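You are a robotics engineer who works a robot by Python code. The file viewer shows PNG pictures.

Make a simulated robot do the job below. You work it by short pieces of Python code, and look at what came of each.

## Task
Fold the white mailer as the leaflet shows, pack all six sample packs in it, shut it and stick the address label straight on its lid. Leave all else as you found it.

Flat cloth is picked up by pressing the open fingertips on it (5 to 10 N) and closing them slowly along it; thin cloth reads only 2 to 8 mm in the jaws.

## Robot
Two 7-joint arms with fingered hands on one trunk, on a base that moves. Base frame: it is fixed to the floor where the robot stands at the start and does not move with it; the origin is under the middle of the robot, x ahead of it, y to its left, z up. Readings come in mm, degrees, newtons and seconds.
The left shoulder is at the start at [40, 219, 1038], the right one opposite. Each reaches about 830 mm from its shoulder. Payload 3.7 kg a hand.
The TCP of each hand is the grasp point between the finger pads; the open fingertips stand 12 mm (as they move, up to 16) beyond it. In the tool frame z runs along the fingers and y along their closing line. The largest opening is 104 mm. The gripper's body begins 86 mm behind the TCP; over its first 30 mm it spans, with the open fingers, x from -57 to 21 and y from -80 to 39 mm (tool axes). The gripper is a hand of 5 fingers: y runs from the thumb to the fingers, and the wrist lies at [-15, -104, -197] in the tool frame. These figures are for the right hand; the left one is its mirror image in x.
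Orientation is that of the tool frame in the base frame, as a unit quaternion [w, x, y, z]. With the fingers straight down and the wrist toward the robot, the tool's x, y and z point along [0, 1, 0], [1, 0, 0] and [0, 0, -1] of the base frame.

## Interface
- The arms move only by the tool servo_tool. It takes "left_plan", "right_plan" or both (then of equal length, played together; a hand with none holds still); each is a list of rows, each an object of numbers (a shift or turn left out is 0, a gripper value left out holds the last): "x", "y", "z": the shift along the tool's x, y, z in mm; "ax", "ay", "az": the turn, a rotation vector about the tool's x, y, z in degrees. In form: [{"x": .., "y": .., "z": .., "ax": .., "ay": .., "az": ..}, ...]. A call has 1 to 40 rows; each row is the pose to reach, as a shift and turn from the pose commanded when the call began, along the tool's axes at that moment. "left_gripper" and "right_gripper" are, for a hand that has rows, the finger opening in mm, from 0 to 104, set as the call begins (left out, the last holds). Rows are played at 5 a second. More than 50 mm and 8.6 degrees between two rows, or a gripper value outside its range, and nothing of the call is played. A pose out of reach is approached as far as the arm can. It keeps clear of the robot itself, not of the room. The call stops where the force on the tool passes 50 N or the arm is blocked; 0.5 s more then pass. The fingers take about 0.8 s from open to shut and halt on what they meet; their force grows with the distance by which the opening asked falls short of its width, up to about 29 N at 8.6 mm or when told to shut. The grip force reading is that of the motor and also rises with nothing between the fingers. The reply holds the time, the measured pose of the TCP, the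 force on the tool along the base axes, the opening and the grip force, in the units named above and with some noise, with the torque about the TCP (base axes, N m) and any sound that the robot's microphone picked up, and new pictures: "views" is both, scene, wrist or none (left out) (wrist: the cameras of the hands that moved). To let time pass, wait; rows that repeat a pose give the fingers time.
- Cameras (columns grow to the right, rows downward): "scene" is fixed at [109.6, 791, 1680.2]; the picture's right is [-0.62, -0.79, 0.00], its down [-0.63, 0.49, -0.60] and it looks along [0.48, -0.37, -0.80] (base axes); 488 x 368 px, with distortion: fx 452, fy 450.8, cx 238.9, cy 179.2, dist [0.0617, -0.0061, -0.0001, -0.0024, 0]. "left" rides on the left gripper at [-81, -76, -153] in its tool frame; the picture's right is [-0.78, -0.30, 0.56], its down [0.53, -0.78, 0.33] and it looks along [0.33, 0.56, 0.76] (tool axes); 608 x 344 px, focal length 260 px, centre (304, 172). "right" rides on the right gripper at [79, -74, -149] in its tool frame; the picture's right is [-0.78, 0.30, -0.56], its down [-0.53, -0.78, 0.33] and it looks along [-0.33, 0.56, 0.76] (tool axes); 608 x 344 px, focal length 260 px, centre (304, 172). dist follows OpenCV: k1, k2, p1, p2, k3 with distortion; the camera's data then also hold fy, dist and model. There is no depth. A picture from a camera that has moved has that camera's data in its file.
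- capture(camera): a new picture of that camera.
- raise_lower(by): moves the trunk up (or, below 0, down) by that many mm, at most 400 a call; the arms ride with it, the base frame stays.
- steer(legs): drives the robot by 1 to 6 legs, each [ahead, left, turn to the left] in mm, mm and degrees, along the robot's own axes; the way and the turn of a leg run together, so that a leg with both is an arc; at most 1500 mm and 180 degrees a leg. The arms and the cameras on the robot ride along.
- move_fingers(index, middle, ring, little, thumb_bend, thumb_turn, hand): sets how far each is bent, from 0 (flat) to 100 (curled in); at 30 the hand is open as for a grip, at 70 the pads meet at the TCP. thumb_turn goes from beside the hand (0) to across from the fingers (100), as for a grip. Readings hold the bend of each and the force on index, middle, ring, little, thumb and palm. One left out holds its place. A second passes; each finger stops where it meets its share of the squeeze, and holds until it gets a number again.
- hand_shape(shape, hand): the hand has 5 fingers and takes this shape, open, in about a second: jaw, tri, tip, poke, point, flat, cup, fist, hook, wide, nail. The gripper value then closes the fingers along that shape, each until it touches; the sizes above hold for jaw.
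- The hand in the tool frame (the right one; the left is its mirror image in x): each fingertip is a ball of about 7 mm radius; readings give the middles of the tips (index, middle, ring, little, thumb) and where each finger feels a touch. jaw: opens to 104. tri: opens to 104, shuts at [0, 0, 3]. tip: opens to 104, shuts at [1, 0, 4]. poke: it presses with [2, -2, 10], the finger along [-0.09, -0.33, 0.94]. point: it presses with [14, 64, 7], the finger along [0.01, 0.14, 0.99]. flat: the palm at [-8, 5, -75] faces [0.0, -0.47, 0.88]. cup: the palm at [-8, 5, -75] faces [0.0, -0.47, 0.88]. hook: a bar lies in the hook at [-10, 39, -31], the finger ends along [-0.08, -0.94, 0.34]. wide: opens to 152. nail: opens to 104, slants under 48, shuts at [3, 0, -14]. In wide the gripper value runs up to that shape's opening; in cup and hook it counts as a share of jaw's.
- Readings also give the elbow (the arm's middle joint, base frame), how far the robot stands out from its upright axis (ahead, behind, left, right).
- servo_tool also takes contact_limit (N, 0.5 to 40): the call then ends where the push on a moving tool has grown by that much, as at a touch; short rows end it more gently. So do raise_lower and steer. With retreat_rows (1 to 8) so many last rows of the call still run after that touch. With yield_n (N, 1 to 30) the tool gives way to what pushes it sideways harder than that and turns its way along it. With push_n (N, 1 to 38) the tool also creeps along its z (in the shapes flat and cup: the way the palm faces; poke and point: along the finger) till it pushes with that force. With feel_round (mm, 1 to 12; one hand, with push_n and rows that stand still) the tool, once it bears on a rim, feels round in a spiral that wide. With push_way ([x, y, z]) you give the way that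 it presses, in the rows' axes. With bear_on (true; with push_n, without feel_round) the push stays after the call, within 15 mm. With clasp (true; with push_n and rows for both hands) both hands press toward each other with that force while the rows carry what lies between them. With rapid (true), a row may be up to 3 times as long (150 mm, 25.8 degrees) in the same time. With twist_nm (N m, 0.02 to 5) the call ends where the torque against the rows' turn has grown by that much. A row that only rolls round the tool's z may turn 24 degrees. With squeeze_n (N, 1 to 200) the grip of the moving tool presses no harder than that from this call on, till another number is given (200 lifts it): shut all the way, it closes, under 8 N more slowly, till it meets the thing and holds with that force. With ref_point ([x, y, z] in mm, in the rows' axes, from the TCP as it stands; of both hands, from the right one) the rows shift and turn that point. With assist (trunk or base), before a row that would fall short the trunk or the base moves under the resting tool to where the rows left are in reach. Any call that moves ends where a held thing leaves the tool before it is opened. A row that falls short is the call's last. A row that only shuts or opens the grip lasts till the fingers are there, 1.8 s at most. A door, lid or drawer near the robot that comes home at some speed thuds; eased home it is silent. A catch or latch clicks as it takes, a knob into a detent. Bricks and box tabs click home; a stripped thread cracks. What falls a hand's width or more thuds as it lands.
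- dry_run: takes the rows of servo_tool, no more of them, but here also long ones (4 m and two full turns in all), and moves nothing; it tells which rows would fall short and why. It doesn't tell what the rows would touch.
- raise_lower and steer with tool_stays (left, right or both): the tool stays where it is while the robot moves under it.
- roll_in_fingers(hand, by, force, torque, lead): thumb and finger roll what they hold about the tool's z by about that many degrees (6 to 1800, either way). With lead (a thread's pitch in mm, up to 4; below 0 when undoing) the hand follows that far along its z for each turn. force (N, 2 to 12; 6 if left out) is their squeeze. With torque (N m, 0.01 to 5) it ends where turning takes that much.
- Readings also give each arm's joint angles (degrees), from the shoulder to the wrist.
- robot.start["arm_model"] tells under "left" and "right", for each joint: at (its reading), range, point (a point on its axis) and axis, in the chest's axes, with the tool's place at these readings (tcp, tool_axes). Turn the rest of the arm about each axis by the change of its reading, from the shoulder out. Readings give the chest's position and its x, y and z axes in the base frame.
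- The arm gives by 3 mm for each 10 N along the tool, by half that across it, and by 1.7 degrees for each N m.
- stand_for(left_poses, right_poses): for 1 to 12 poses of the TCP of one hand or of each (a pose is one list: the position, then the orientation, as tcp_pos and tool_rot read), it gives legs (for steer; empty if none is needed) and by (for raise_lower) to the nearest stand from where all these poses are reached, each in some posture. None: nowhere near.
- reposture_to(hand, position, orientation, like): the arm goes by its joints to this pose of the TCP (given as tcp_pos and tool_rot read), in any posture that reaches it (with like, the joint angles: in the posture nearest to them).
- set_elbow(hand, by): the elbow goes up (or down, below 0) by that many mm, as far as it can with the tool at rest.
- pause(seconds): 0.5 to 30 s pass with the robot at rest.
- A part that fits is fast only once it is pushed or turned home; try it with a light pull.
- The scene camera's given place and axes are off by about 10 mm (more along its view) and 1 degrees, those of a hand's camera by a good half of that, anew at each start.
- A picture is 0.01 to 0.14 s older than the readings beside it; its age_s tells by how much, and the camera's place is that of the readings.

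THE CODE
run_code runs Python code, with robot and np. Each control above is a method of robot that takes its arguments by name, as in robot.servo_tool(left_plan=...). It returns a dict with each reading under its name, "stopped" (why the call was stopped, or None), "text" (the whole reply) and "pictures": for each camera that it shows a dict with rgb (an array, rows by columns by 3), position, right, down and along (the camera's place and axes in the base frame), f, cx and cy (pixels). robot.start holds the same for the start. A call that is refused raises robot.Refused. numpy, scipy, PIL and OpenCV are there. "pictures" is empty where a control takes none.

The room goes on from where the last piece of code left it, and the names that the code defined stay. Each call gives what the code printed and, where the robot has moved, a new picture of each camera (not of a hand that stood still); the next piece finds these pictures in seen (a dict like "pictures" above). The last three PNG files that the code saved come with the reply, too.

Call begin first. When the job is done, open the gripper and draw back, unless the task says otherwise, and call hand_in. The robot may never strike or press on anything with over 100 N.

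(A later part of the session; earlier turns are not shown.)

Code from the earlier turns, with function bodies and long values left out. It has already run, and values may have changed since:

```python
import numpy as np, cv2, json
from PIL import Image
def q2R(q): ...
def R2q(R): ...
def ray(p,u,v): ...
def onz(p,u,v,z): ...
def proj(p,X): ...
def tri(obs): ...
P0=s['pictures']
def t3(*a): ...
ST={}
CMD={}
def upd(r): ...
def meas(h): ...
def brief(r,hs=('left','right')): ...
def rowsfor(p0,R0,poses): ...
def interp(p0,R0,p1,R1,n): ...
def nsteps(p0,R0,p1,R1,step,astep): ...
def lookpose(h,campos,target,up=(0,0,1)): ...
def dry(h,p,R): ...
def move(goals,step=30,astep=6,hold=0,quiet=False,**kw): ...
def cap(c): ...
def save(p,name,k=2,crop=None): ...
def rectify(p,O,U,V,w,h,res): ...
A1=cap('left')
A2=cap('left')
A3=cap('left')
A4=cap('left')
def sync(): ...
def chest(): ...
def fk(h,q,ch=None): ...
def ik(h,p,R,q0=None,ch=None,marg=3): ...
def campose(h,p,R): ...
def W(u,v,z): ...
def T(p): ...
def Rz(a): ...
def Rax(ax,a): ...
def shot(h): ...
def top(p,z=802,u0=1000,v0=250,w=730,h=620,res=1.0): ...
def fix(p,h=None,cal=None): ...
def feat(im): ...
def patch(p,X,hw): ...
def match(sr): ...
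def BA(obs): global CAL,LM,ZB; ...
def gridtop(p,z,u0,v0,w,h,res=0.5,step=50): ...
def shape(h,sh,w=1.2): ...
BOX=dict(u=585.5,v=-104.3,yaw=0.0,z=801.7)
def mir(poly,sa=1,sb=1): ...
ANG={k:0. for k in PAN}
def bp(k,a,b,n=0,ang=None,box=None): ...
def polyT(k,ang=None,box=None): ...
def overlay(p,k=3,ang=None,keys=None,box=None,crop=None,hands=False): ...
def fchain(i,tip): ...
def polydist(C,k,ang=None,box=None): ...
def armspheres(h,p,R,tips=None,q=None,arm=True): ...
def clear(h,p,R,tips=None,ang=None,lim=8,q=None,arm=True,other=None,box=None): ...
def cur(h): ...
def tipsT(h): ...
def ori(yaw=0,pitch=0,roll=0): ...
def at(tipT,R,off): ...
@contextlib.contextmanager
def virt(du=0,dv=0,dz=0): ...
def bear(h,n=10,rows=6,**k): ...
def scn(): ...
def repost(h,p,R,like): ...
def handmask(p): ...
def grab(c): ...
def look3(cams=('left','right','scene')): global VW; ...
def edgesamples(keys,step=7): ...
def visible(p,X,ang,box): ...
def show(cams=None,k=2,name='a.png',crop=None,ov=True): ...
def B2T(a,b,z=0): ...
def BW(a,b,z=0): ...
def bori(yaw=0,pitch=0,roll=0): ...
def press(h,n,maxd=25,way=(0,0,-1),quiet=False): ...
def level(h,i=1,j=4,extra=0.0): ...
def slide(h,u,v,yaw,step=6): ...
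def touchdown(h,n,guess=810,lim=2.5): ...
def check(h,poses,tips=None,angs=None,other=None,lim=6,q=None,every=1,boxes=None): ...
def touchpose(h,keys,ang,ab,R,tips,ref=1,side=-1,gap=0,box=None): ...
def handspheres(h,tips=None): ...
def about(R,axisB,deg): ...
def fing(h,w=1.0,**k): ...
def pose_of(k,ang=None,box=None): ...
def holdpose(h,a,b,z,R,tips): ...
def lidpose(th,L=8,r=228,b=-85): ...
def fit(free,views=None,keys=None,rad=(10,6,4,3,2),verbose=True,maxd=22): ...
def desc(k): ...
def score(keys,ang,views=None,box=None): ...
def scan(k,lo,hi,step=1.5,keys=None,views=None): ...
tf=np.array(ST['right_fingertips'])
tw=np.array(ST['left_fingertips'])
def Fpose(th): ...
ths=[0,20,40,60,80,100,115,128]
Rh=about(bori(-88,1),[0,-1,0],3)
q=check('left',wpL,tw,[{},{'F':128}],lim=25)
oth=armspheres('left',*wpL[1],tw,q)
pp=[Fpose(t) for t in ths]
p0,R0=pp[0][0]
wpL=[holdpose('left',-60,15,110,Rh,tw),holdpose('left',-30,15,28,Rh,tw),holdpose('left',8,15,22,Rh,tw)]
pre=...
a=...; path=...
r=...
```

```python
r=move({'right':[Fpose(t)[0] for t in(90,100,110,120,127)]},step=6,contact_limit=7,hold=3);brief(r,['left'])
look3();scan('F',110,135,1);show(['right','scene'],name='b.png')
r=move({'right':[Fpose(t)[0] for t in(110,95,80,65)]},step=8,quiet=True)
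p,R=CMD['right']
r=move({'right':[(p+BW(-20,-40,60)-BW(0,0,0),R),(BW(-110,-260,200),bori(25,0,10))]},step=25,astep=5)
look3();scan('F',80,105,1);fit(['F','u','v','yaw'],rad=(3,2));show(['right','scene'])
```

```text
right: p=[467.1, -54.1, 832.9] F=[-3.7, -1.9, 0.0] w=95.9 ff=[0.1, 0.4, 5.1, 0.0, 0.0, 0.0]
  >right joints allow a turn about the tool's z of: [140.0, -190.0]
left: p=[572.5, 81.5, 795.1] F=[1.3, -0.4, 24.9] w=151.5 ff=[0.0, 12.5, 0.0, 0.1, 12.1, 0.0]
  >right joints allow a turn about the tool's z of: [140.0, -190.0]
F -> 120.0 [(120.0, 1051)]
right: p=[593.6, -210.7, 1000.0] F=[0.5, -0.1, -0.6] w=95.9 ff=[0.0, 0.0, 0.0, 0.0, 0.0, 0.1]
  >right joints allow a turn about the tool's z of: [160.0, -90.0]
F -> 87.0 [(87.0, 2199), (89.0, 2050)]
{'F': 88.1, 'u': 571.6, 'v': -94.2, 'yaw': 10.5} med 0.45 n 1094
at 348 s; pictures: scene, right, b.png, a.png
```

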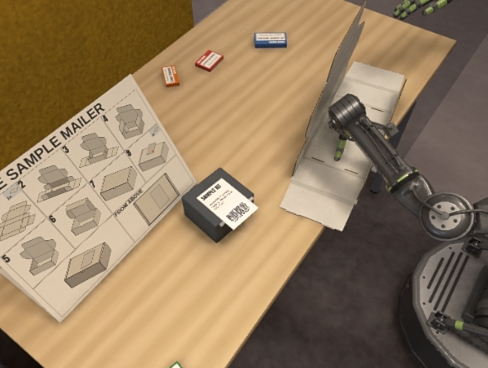

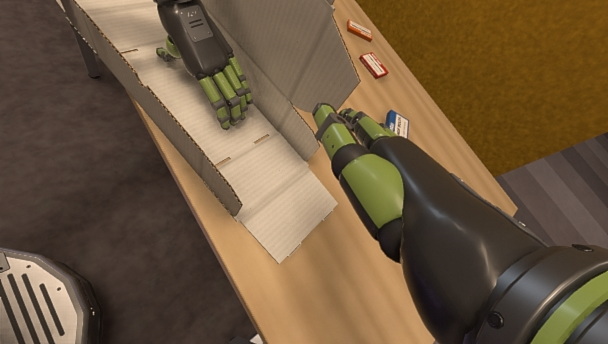

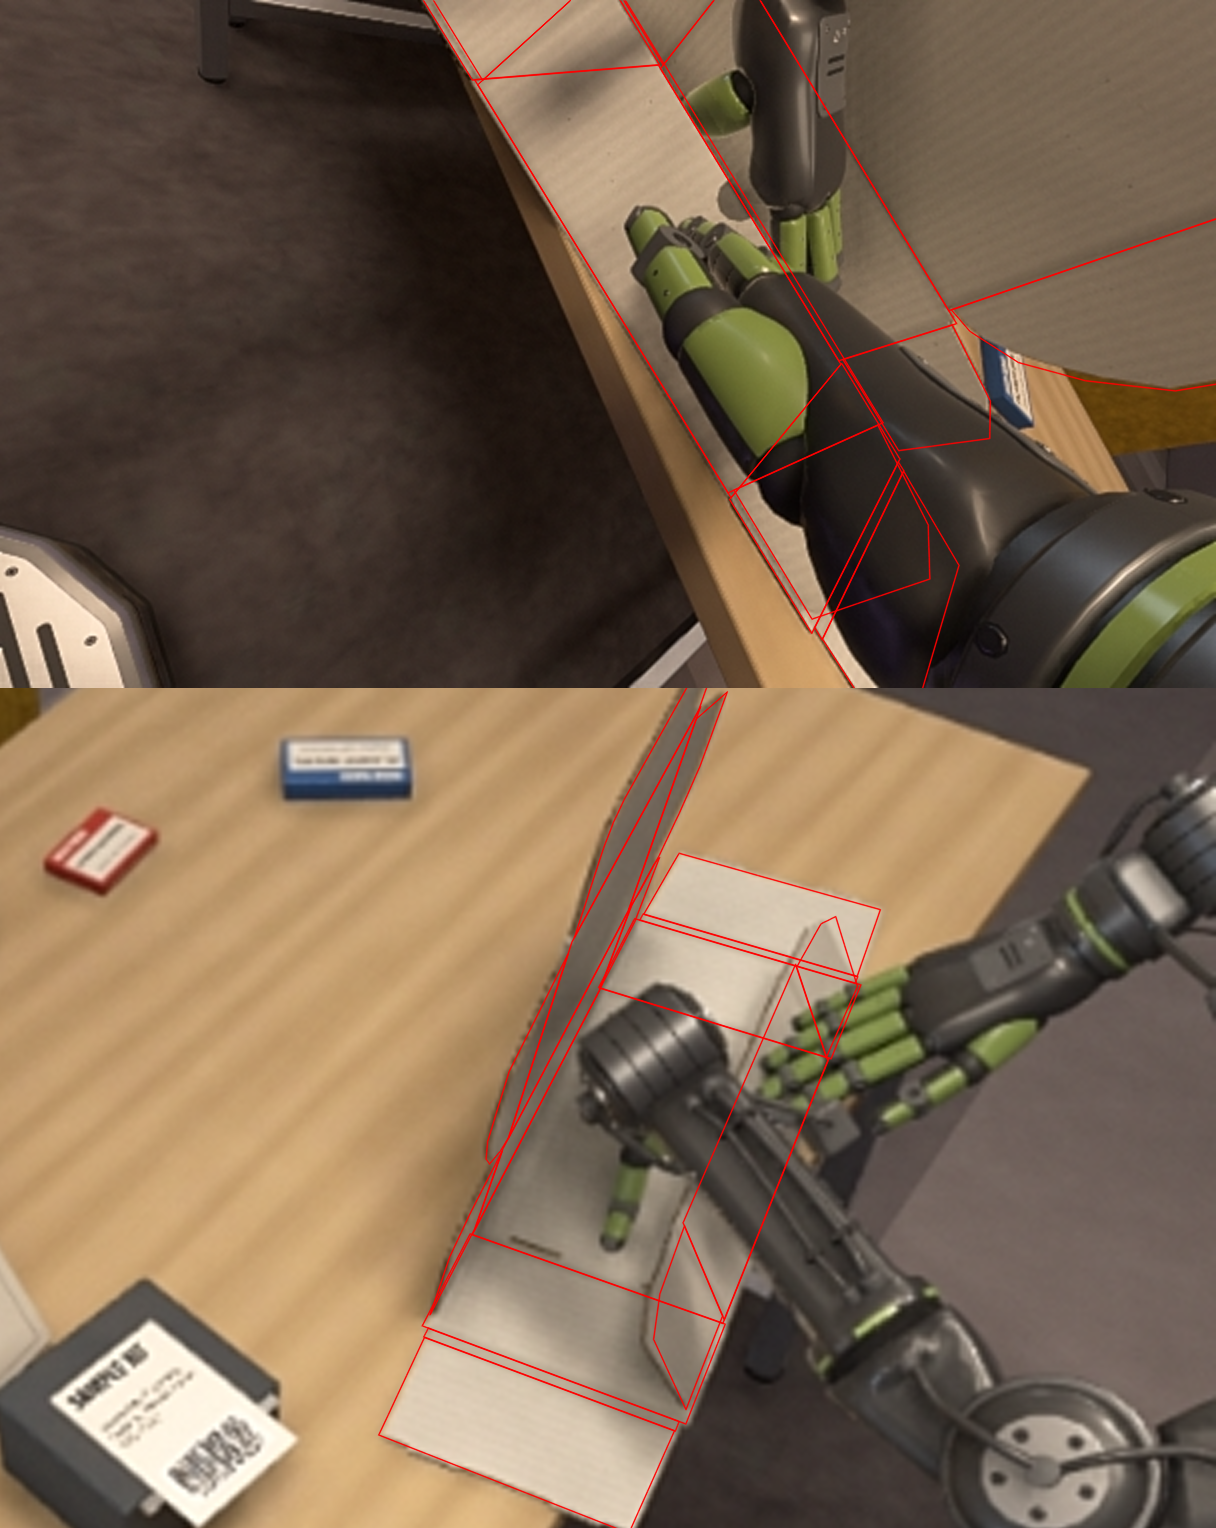

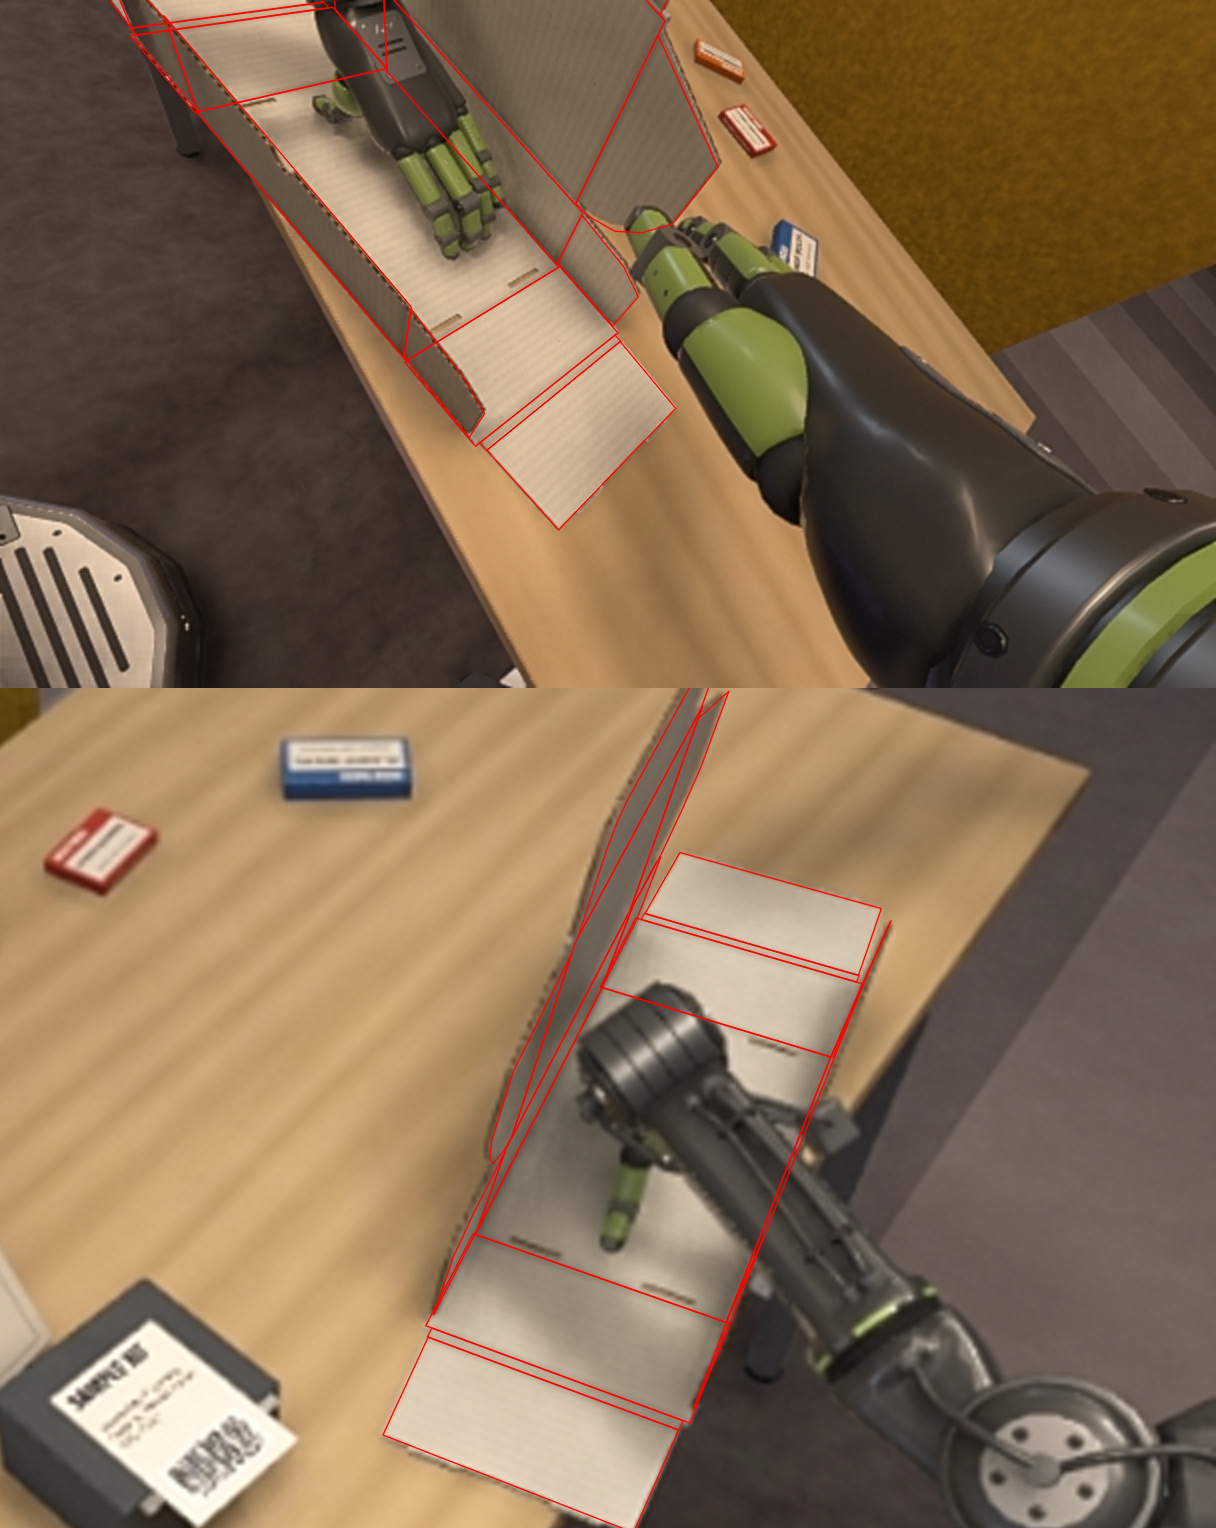

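```python
p,R=CMD['left']
r=move({'left':[(p+[0,0,15],R),holdpose('left',-22,15,40,Rh,tw),holdpose('left',-25,15,115,Rh,tw),holdpose('left',-120,60,130,bori(-75),tw)]},step=12,quiet=True);print(r.get('stopped'))
r=move({'left':(W(330,60,960),bori(-70)),'right':(W(370,-420,1000),bori(50,5))},quiet=True)
shape('right','point',1.5);fing('right',1.5,index=0)
trod=np.array(ST['right_fingertips']);print(trod)
r=upd(robot.steer(legs=[[185,0,0]]));sync();print(T(chest()[0]))
look3();fit(['F','B','u','v','yaw'],rad=(4,3,2));show(['right','left'])
```

```text
None
[0.0, 100.0, 100.0, 100.0, 99.0, 87.0] [18.2, 30.8, -27.3] [0.1, 0.0, 0.1, 0.1, 0.1, 0.0]
[[ 11.8  96.3 -24.4]
 [ -9.8  -6.7 -57.4]
 [-24.6  -9.7 -63.1]
 [-37.3 -10.3 -66.6]
 [ 18.2  30.8 -27.3]]
[ 174.8 -207.  1099. ]
{'F': 88.7, 'B': 94.8, 'u': 570.5, 'v': -93.6, 'yaw': 10.4} med 0.42 n 1479
at 362 s; pictures: scene, right, left, a.png
```

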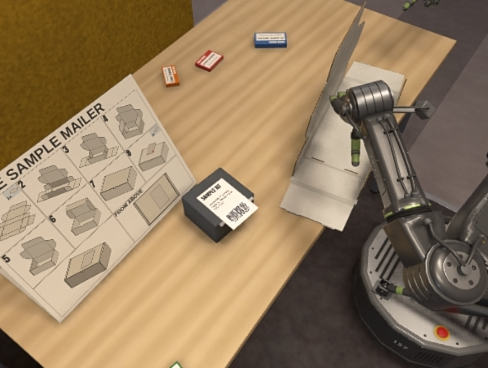

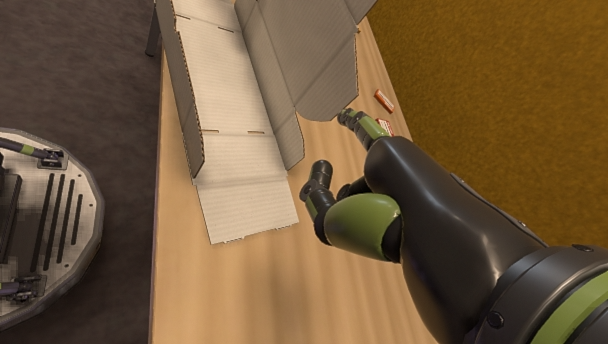

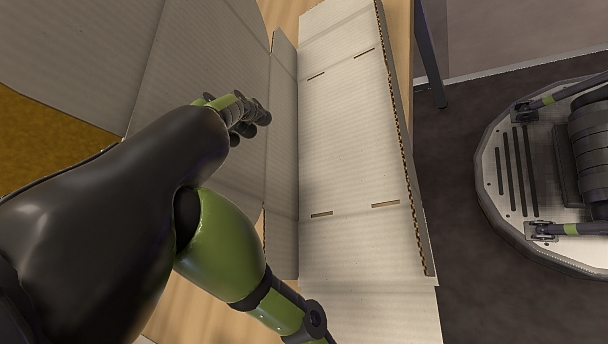

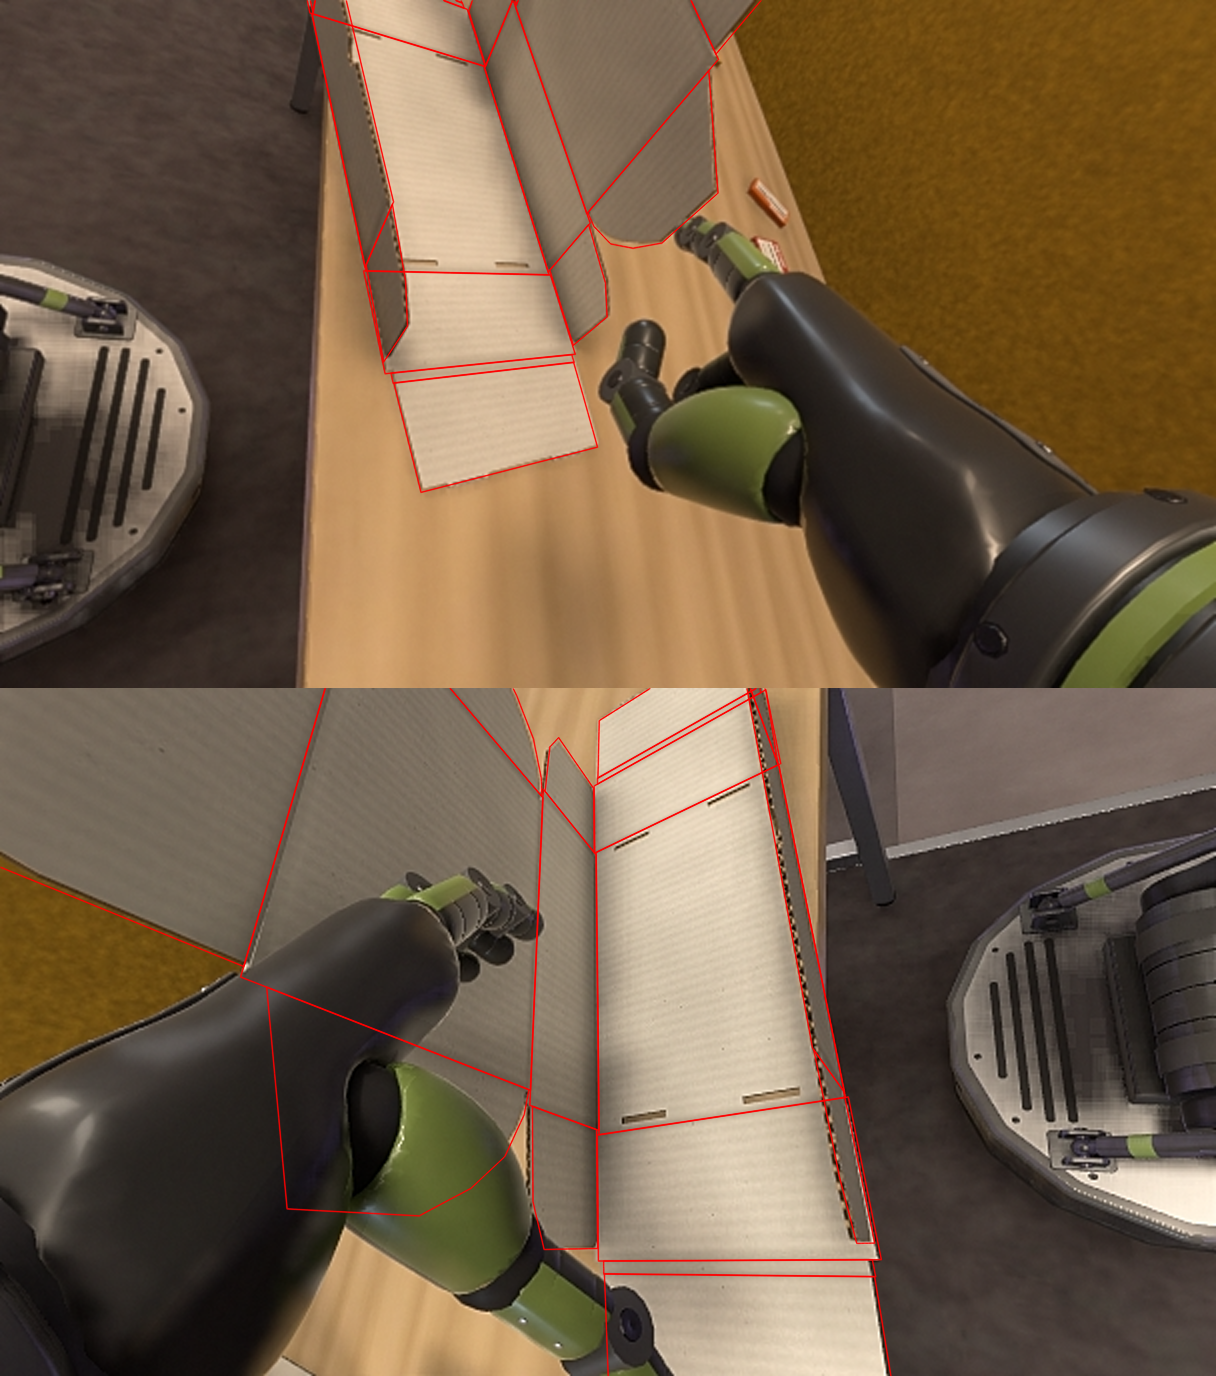

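```python
def earpose(h,key,th,tips,gap=0,hgt=30,rad=57):
    sg=1 if key[-1]=='l' else -1;sa=1 if key[1]=='B' else -1
    yw=np.interp(th,[0,60,130],[88,85,75] if sa>0 else [65,72,92])
    R=bori(-sg*yw,4)
    an={key:th,key[1]:(92 if sa>0 else 90)}
    pz,d,nm=touchpose(h,key,an,(sa*(81.5+hgt),sg*(123.5+rad)),R,tips,ref=0,gap=gap)
    return pz,an,nm
Rh=about(bori(-88,1),[0,-1,0],2)
wpL=[holdpose('left',-25,40,110,Rh,tw),holdpose('left',-15,40,25,Rh,tw)]
q=check('left',wpL,tw,[{},{'EBr':130,'EFr':130}],lim=20);oth=armspheres('left',*wpL[1],tw,q)
for key in('EBr','EFr'):
    pp=[earpose('right',key,0,trod,gap=15)]+[earpose('right',key,t,trod) for t in(0,30,60,90,128)]
    print([x[2] for x in pp])
    check('right',[x[0] for x in pp],trod,[x[1] for x in pp],other=oth,lim=14)
```

```text
l 0 [534.  -60.4 897.5] [ 44  54 -36 127  88 -79 -19]  {}
l 1 [543.8 -58.6 812.5] [ 34  53 -40 122  80 -70 -28]  {'base': (16.9, 'thumb3'), 'Sl': (17.1, 'thumb3'), 'table': (19.4, 'thumb3')}
['index2', 'index2', 'index3', 'index3', 'index3', 'index3']
r 0 [ 730.2 -344.1  801.4] [ 63  25 -52  56  95 -86 -77]  {}
r 1 [ 715.4 -346.8  800.9] [ 61  28 -52  62  96 -85 -74]  {'EBr': (0.0, 'index2')}
r 2 [ 683.3 -349.1  799.9] [ 56  34 -51  75  96 -83 -68]  {'EBr': (-0.0, 'index3')}
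r 3 [ 654.3 -336.2  799. ] [ 52  37 -51  85  95 -79 -61]  {'EBr': (0.0, 'index3')}
r 4 [ 631.  -312.6  798.6] [ 49  38 -51  94  90 -74 -50]  {'EBr': (0.0, 'index3')}
r 5 [ 622.5 -276.   798.9] [ 49  36 -53  99  83 -70 -39]  {'EBr': (-0.0, 'index3')}
['index3', 'index3', 'index3', 'index3', 'index3', 'index3']
r 0 [ 488.2 -384.3  800.6] [ 30  73 -48 131  86 -50 -29]  {}
r 1 [ 502.9 -381.6  800.6] [ 32  70 -48 129  86 -52 -30]  {'EFr': (-0.0, 'index3')}
r 2 [ 537.1 -373.1  800.6] [ 37  62 -49 121  89 -59 -35]  {'EFr': (0.0, 'index3')}
r 3 [ 563.  -351.4  800.6] [ 42  55 -51 114  89 -63 -38]  {'EFr': (-0.0, 'index3')}
r 4 [ 583.5 -321.3  800.6] [ 47  46 -53 106  91 -70 -45]  {'EFr': (-0.0, 'index3')}
r 5 [ 587.2 -282.3  800.6] [ 51  37 -56  99  93 -75 -53]  {'EFr': (-0.0, 'index3')}
at 362 s; pictures: none, as the robot has not moved
```

```python
r=move({'left':wpL},step=15,quiet=True);print(r.get('stopped'))
touchdown('left',14)
def fold_ear(h,key,tips,peak=127,start=0):
    sg=1 if key[-1]=='l' else -1
    p0=earpose(h,key,start,tips,gap=15)[0]
    out=BW(0,sg*45,0)-BW(0,0,0)
    r=move({h:[(p0[0]+out+[0,0,110],p0[1]),(p0[0]+out,p0[1]),p0]},step=20,astep=5,quiet=True)
    if r.get('stopped'): print(r['stopped']);return
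    ths=list(range(start,peak-4,12))+[peak]
    for part in(ths[:len(ths)//2],ths[len(ths)//2:]):
        r=move({h:[earpose(h,key,t,tips)[0] for t in part]},step=7,astep=3,contact_limit=5,hold=2,quiet=True)
        print(part[-1],r.get('stopped'),T(r[h+'_ft_force']),r[h+'_finger forces'])
        if r.get('stopped'): return
    pk=grab(h)
    r=move({h:[earpose(h,key,t,tips)[0] for t in(peak-15,peak-30,80,65)]},step=8,astep=3,quiet=True)
    p,R=CMD[h];r=move({h:[(p+out,R),(p+out*1.5+[0,0,110],bori(-sg*60,0))]},step=20,astep=5,quiet=True)
    return pk
pk=fold_ear('right','EFr',trod)
look3();scan('EFr',60,125,1.5);fit(['EFr','F','u','v','yaw'],rad=(3,2));show(['right','scene'])
Image.fromarray(overlay(pk,2,{'EFr':127})).save('b.png')
```

```text
None
touch True [810.6 811.2 815.2 836.4 810.1]
left press 7.1 F [ 0.9  1.4 13.7] [0.1, 4.7, 0.0, 0.1, 8.4, 0.0] z 795.4
60 None [ 0.5 -0.8  0.5] [0.4, 0.1, 0.1, 0.0, 0.0, 0.0]
127 None [ 1.2 -1.1 -0.5] [1.2, 0.0, 0.0, 0.0, 0.0, 0.0]
EFr -> 73.5 [(73.5, 315), (97.5, 268), (81.0, 262)]
{'EFr': 69.0, 'F': 89.4, 'u': 569.8, 'v': -91.8, 'yaw': 10.4} med 0.49 n 918
at 387 s; pictures: scene, right, left, a.png, b.png
```

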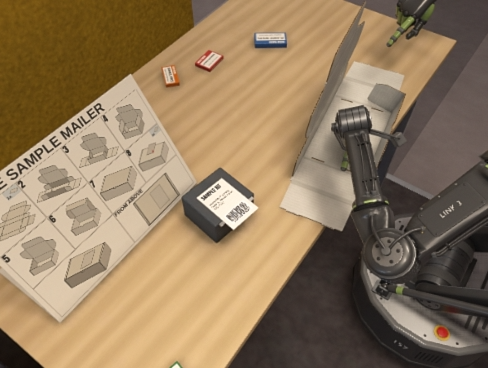

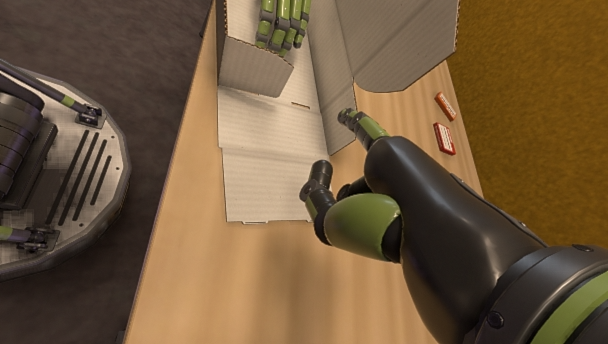

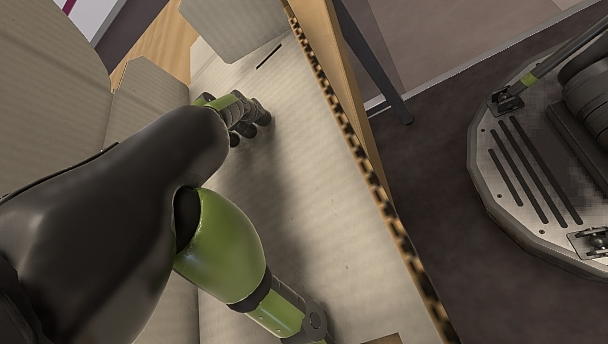

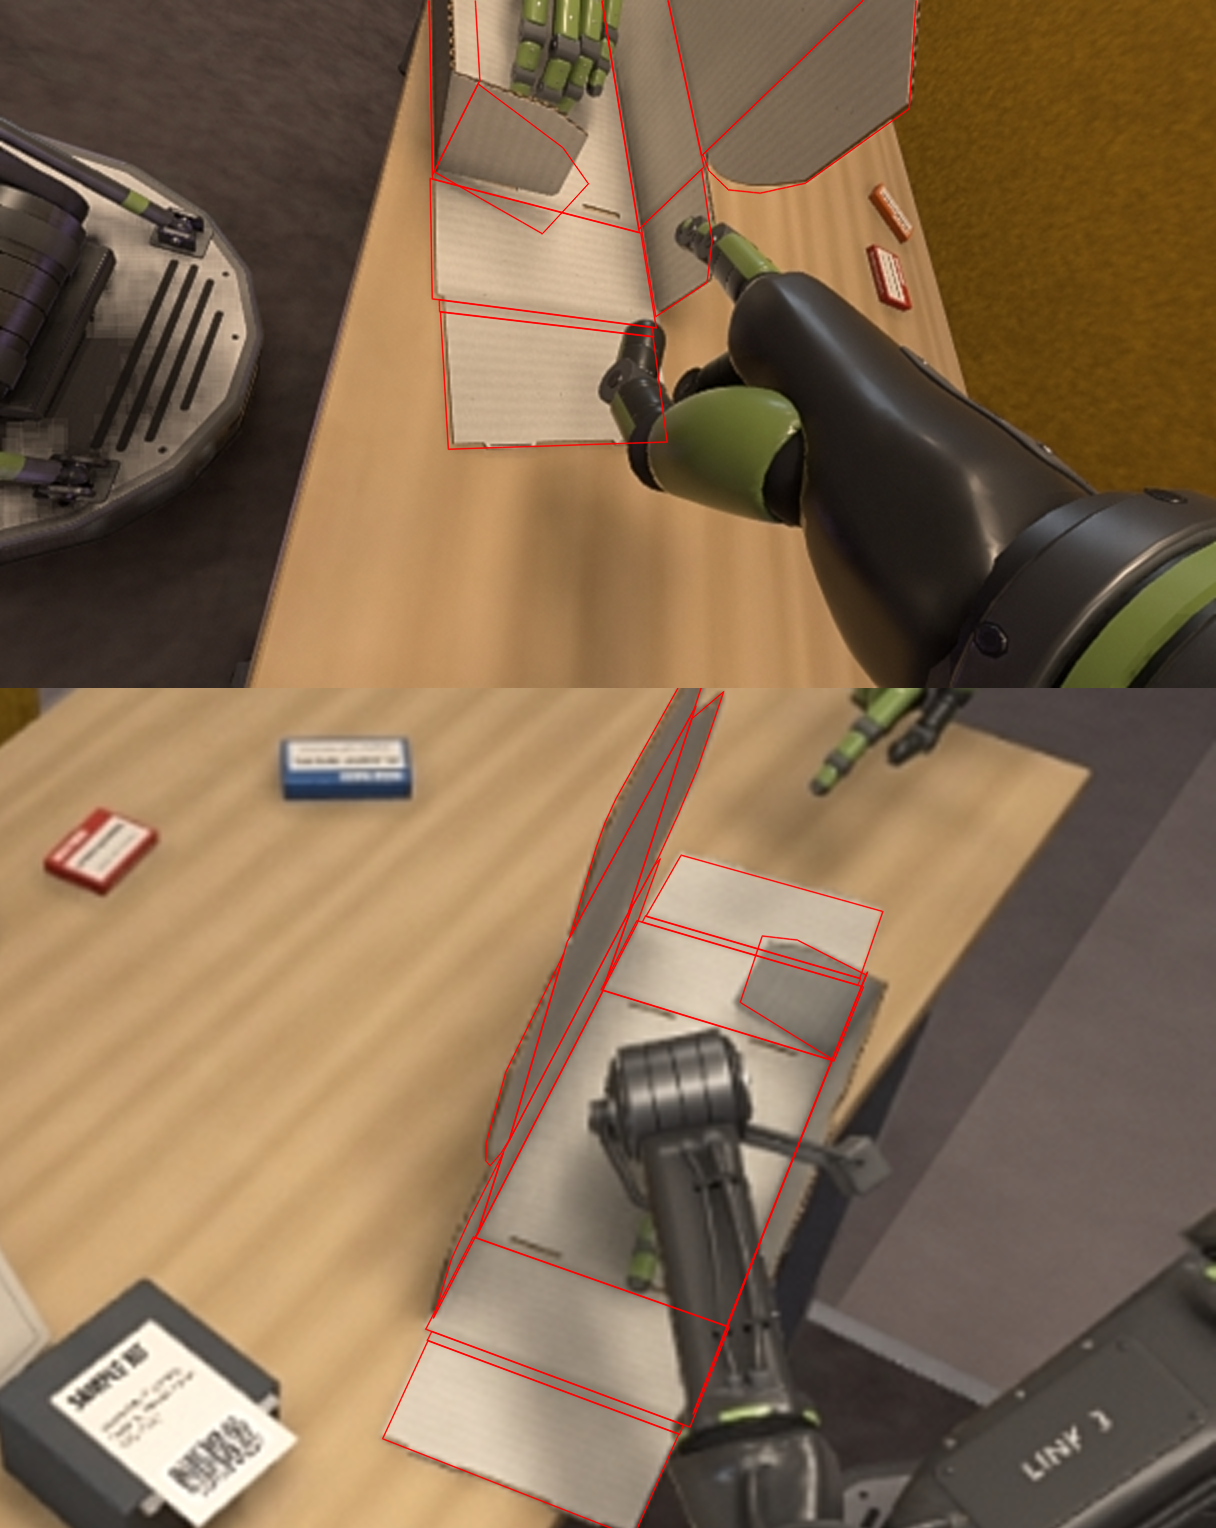

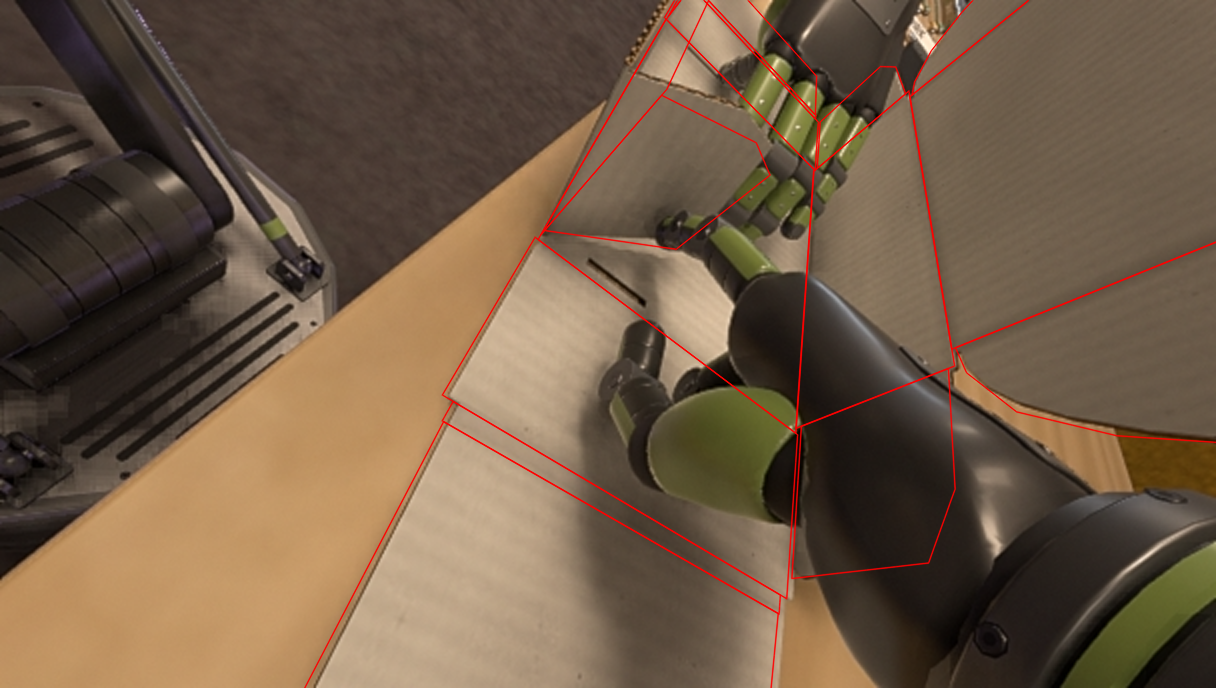

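```python
BOX.update(u=571.3,v=-94,yaw=10.5);ANG.update(EFr=88)
scan('F',65,95,1);scan('EFr',65,115,1.5);fit(['EFr','F','B','u','v','yaw'],rad=(4,3,2))
robot.pause(seconds=15)
look3();fit(['EFr','F','B'],rad=(4,3,2));show(['right','left'])
```

```text
F -> 78.0 [(78.0, 1644), (73.0, 1152), (71.0, 1025)]
EFr -> 87.5 [(87.5, 686), (99.5, 286), (111.5, 167)]
{'EFr': 85.1, 'F': 78.8, 'B': 94.8, 'u': 569.8, 'v': -91.2, 'yaw': 10.5} med 0.46 n 1005
{'EFr': 84.3, 'F': 79.2, 'B': 94.8} med 0.5 n 1017
at 402 s; pictures: scene, a.png
```

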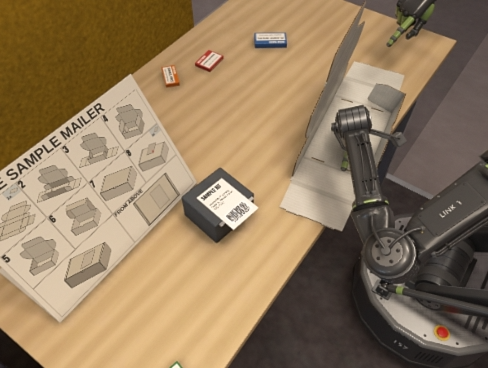

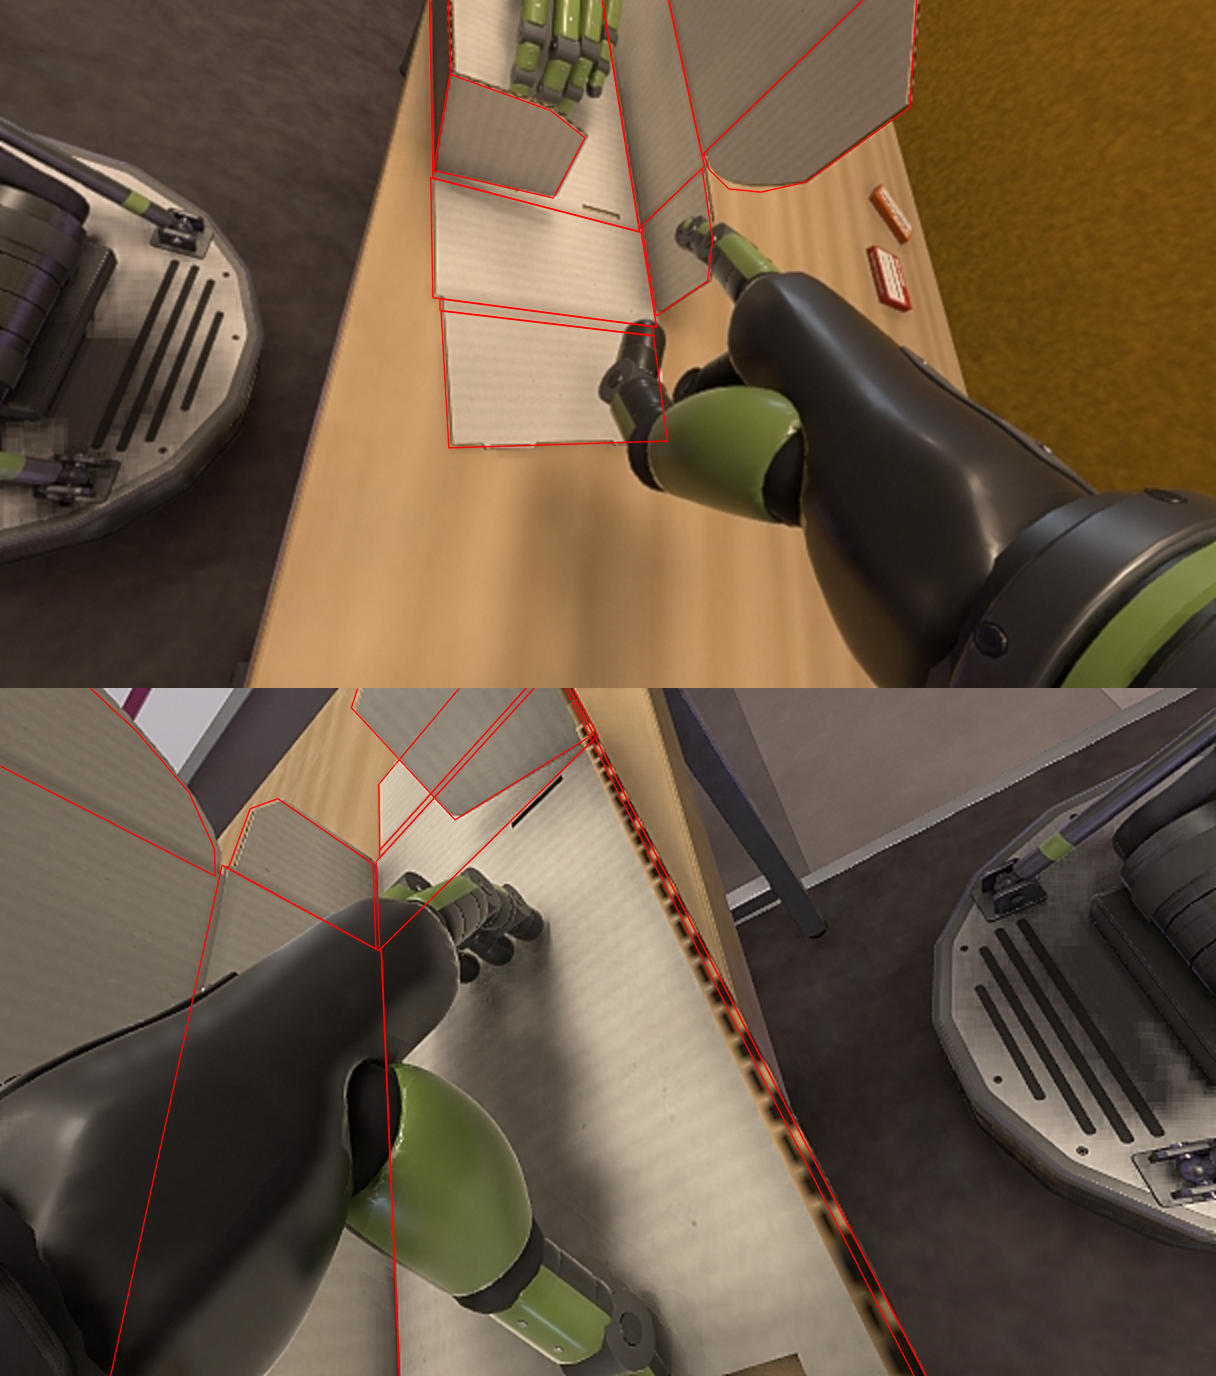

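```python
BOX.update(u=570.8,v=-93,yaw=10.5)
pk=fold_ear('right','EBr',trod,peak=131)
look3();scan('B',78,100,1);scan('EBr',60,125,1.5);fit(['EBr','EFr','F','B','u','v','yaw'],rad=(3,2));show(['right','scene'])
```

```text
60 None [0.7 0.2 0.5] [0.4, 0.0, 0.0, 0.0, 0.0, 0.0]
131 None [-0.9 -0.  -0.2] [0.7, 0.0, 0.1, 0.1, 0.1, 0.1]
B -> 83.0 [(83.0, 1661), (96.0, 582), (89.0, 161)]
EBr -> 90.0 [(90.0, 654), (93.0, 633), (61.5, 180)]
{'EBr': 90.9, 'EFr': 85.1, 'F': 79.8, 'B': 82.3, 'u': 570.4, 'v': -93.1, 'yaw': 10.6} med 0.48 n 868
at 421 s; pictures: scene, right, a.png
```

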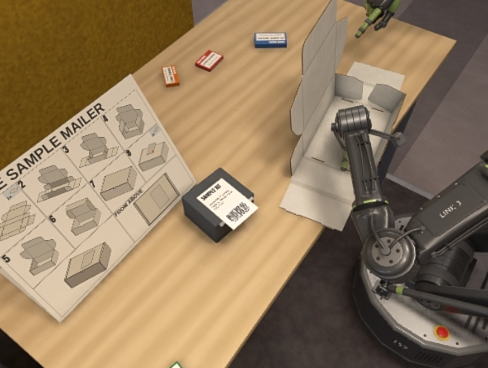

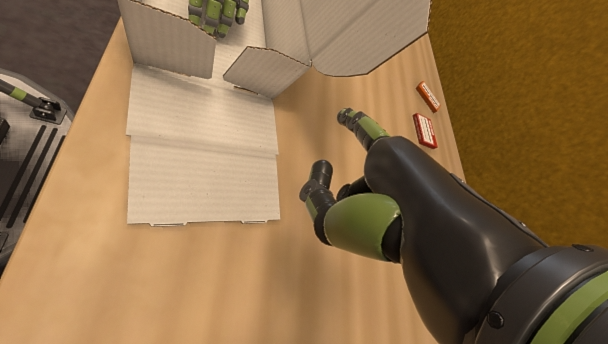

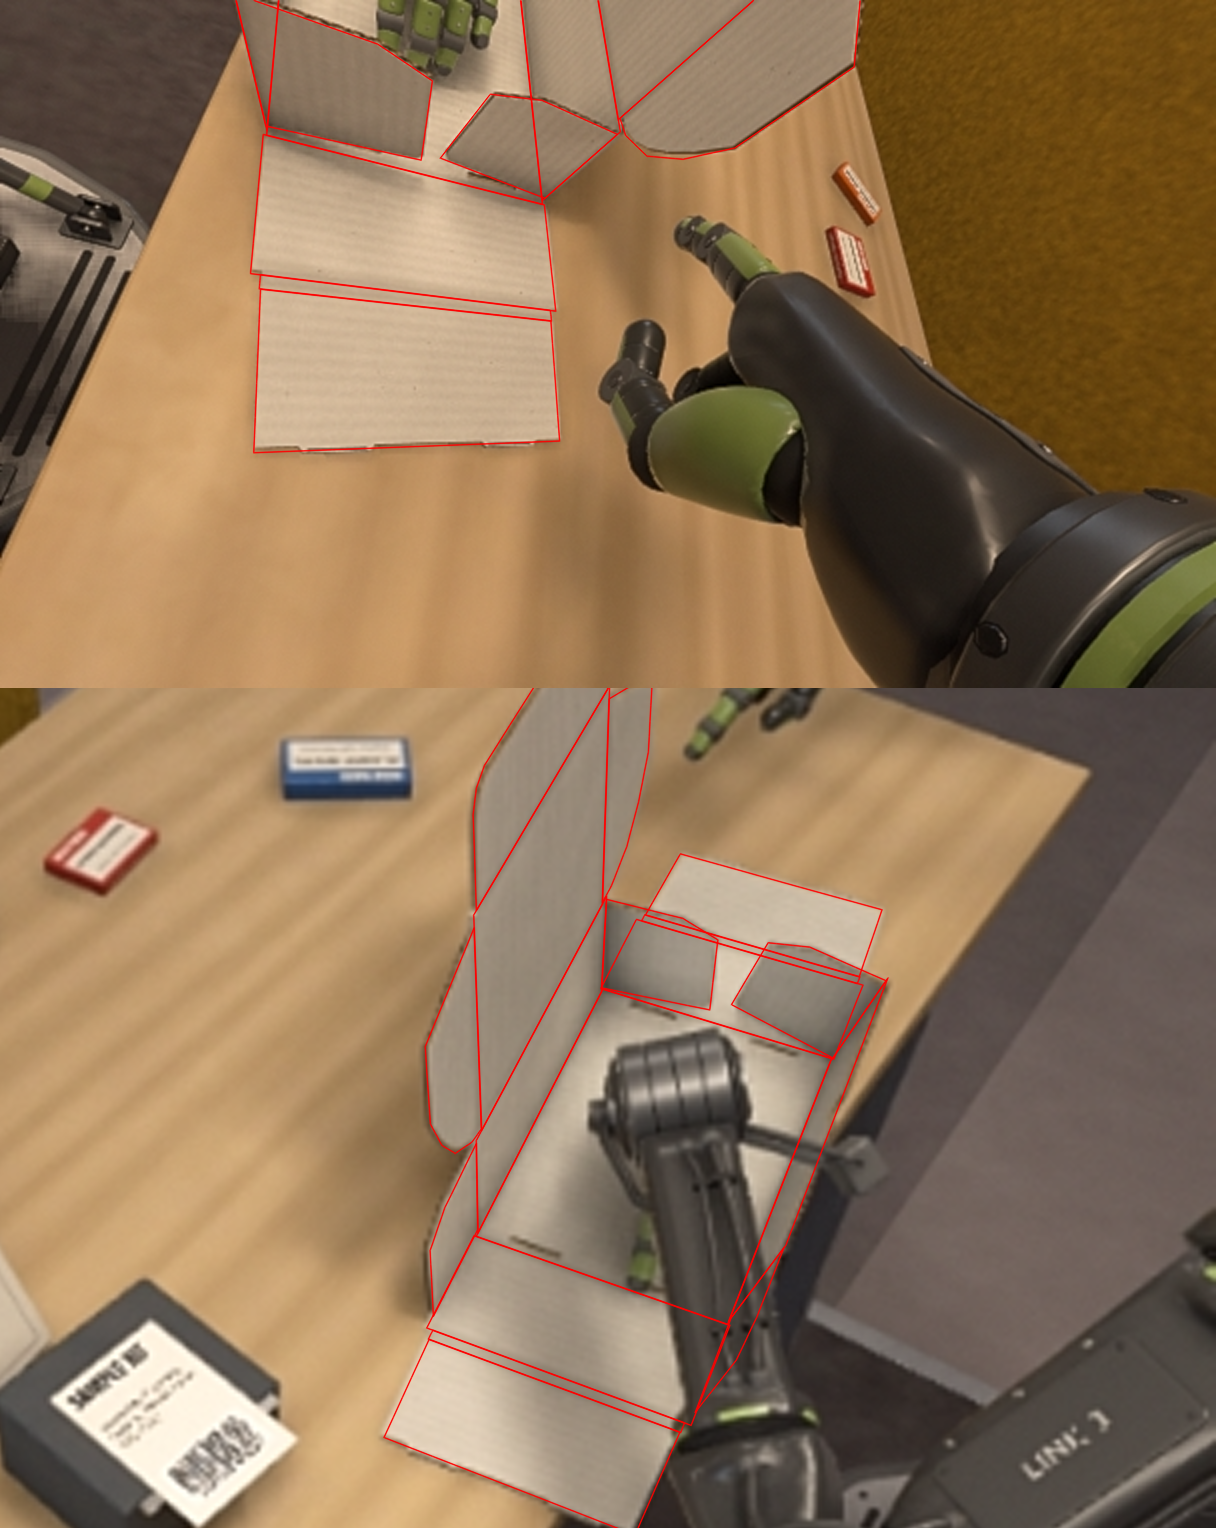

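```python
for p in(A1,A2,A3,A4): p['hand']='left'
a3=fix(A3);sc=fix(P0['scene']);a4=fix(A4);a1=fix(A1)
LAB=[]
for o in([(sc,590,590),(a3,1537,670),(a4,634,808),(a1,1542,868)],[(sc,665,534),(a3,1683,760),(a4,707,912)],[(sc,775,623),(a3,1601,928)],[(sc,700,689),(a3,1447,818)]):
    X,e=tri(t3(*o));LAB.append(T(X));print(T(X),e)
print([np.linalg.norm(LAB[i]-LAB[(i+1)%4]).round(1) for i in range(4)])
for o in([(sc,660,503),(a3,1738,752),(a4,777,912)],[(sc,547,590),(a3,1518,621),(a4,668,768)],[(sc,762,582),(a3,1670,908)],[(sc,650,727),(a3,1380,776)]):
    X,e=tri(t3(*o));print('pr',T(X),e)
X,e=tri(t3((sc,392,222),(a4,989,398),(a1,1553,211)));print('leaf tr',T(X),e)
X,e=tri(t3((a3,1215,14),(a4,546,220),(a1,667,209)));print('leaf tl',T(X),e)
print(T(onz(a4,822/3,862/3,800)),T(onz(a4,995/3,678/3,800)),T(onz(sc,180/3,966/3,800)))
```

```text
[729.  338.7 876.9] [1.2, 0.2, 1.4, 1.2]
[717.8 264.3 877. ] [1.0, 1.2, 0.4]
[602.1 286.9 886.7] [0.7, 0.7]
[617.8 355.  873.3] [0.7, 0.7]
[np.float64(75.2), np.float64(118.3), np.float64(71.2), np.float64(112.4)]
pr [741.2 239.8 873. ] [1.5, 2.0, 1.0]
pr [759.4 351.8 868.4] [0.1, 2.5, 2.6]
pr [628.2 265.3 890.5] [1.0, 1.0]
pr [651.  372.8 810.4] [0.8, 0.8]
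leaf tr [ 941.8  269.6 1065.1] [1.0, 1.1, 1.6]
leaf tl [ 941.6  689.4 1062.9] [0.4, 1.5, 1.2]
[795.7 267.8 800. ] [982.3 266.7 800. ] [792.6 686.4 800. ]
at 421 s; pictures: none, as the robot has not moved
```

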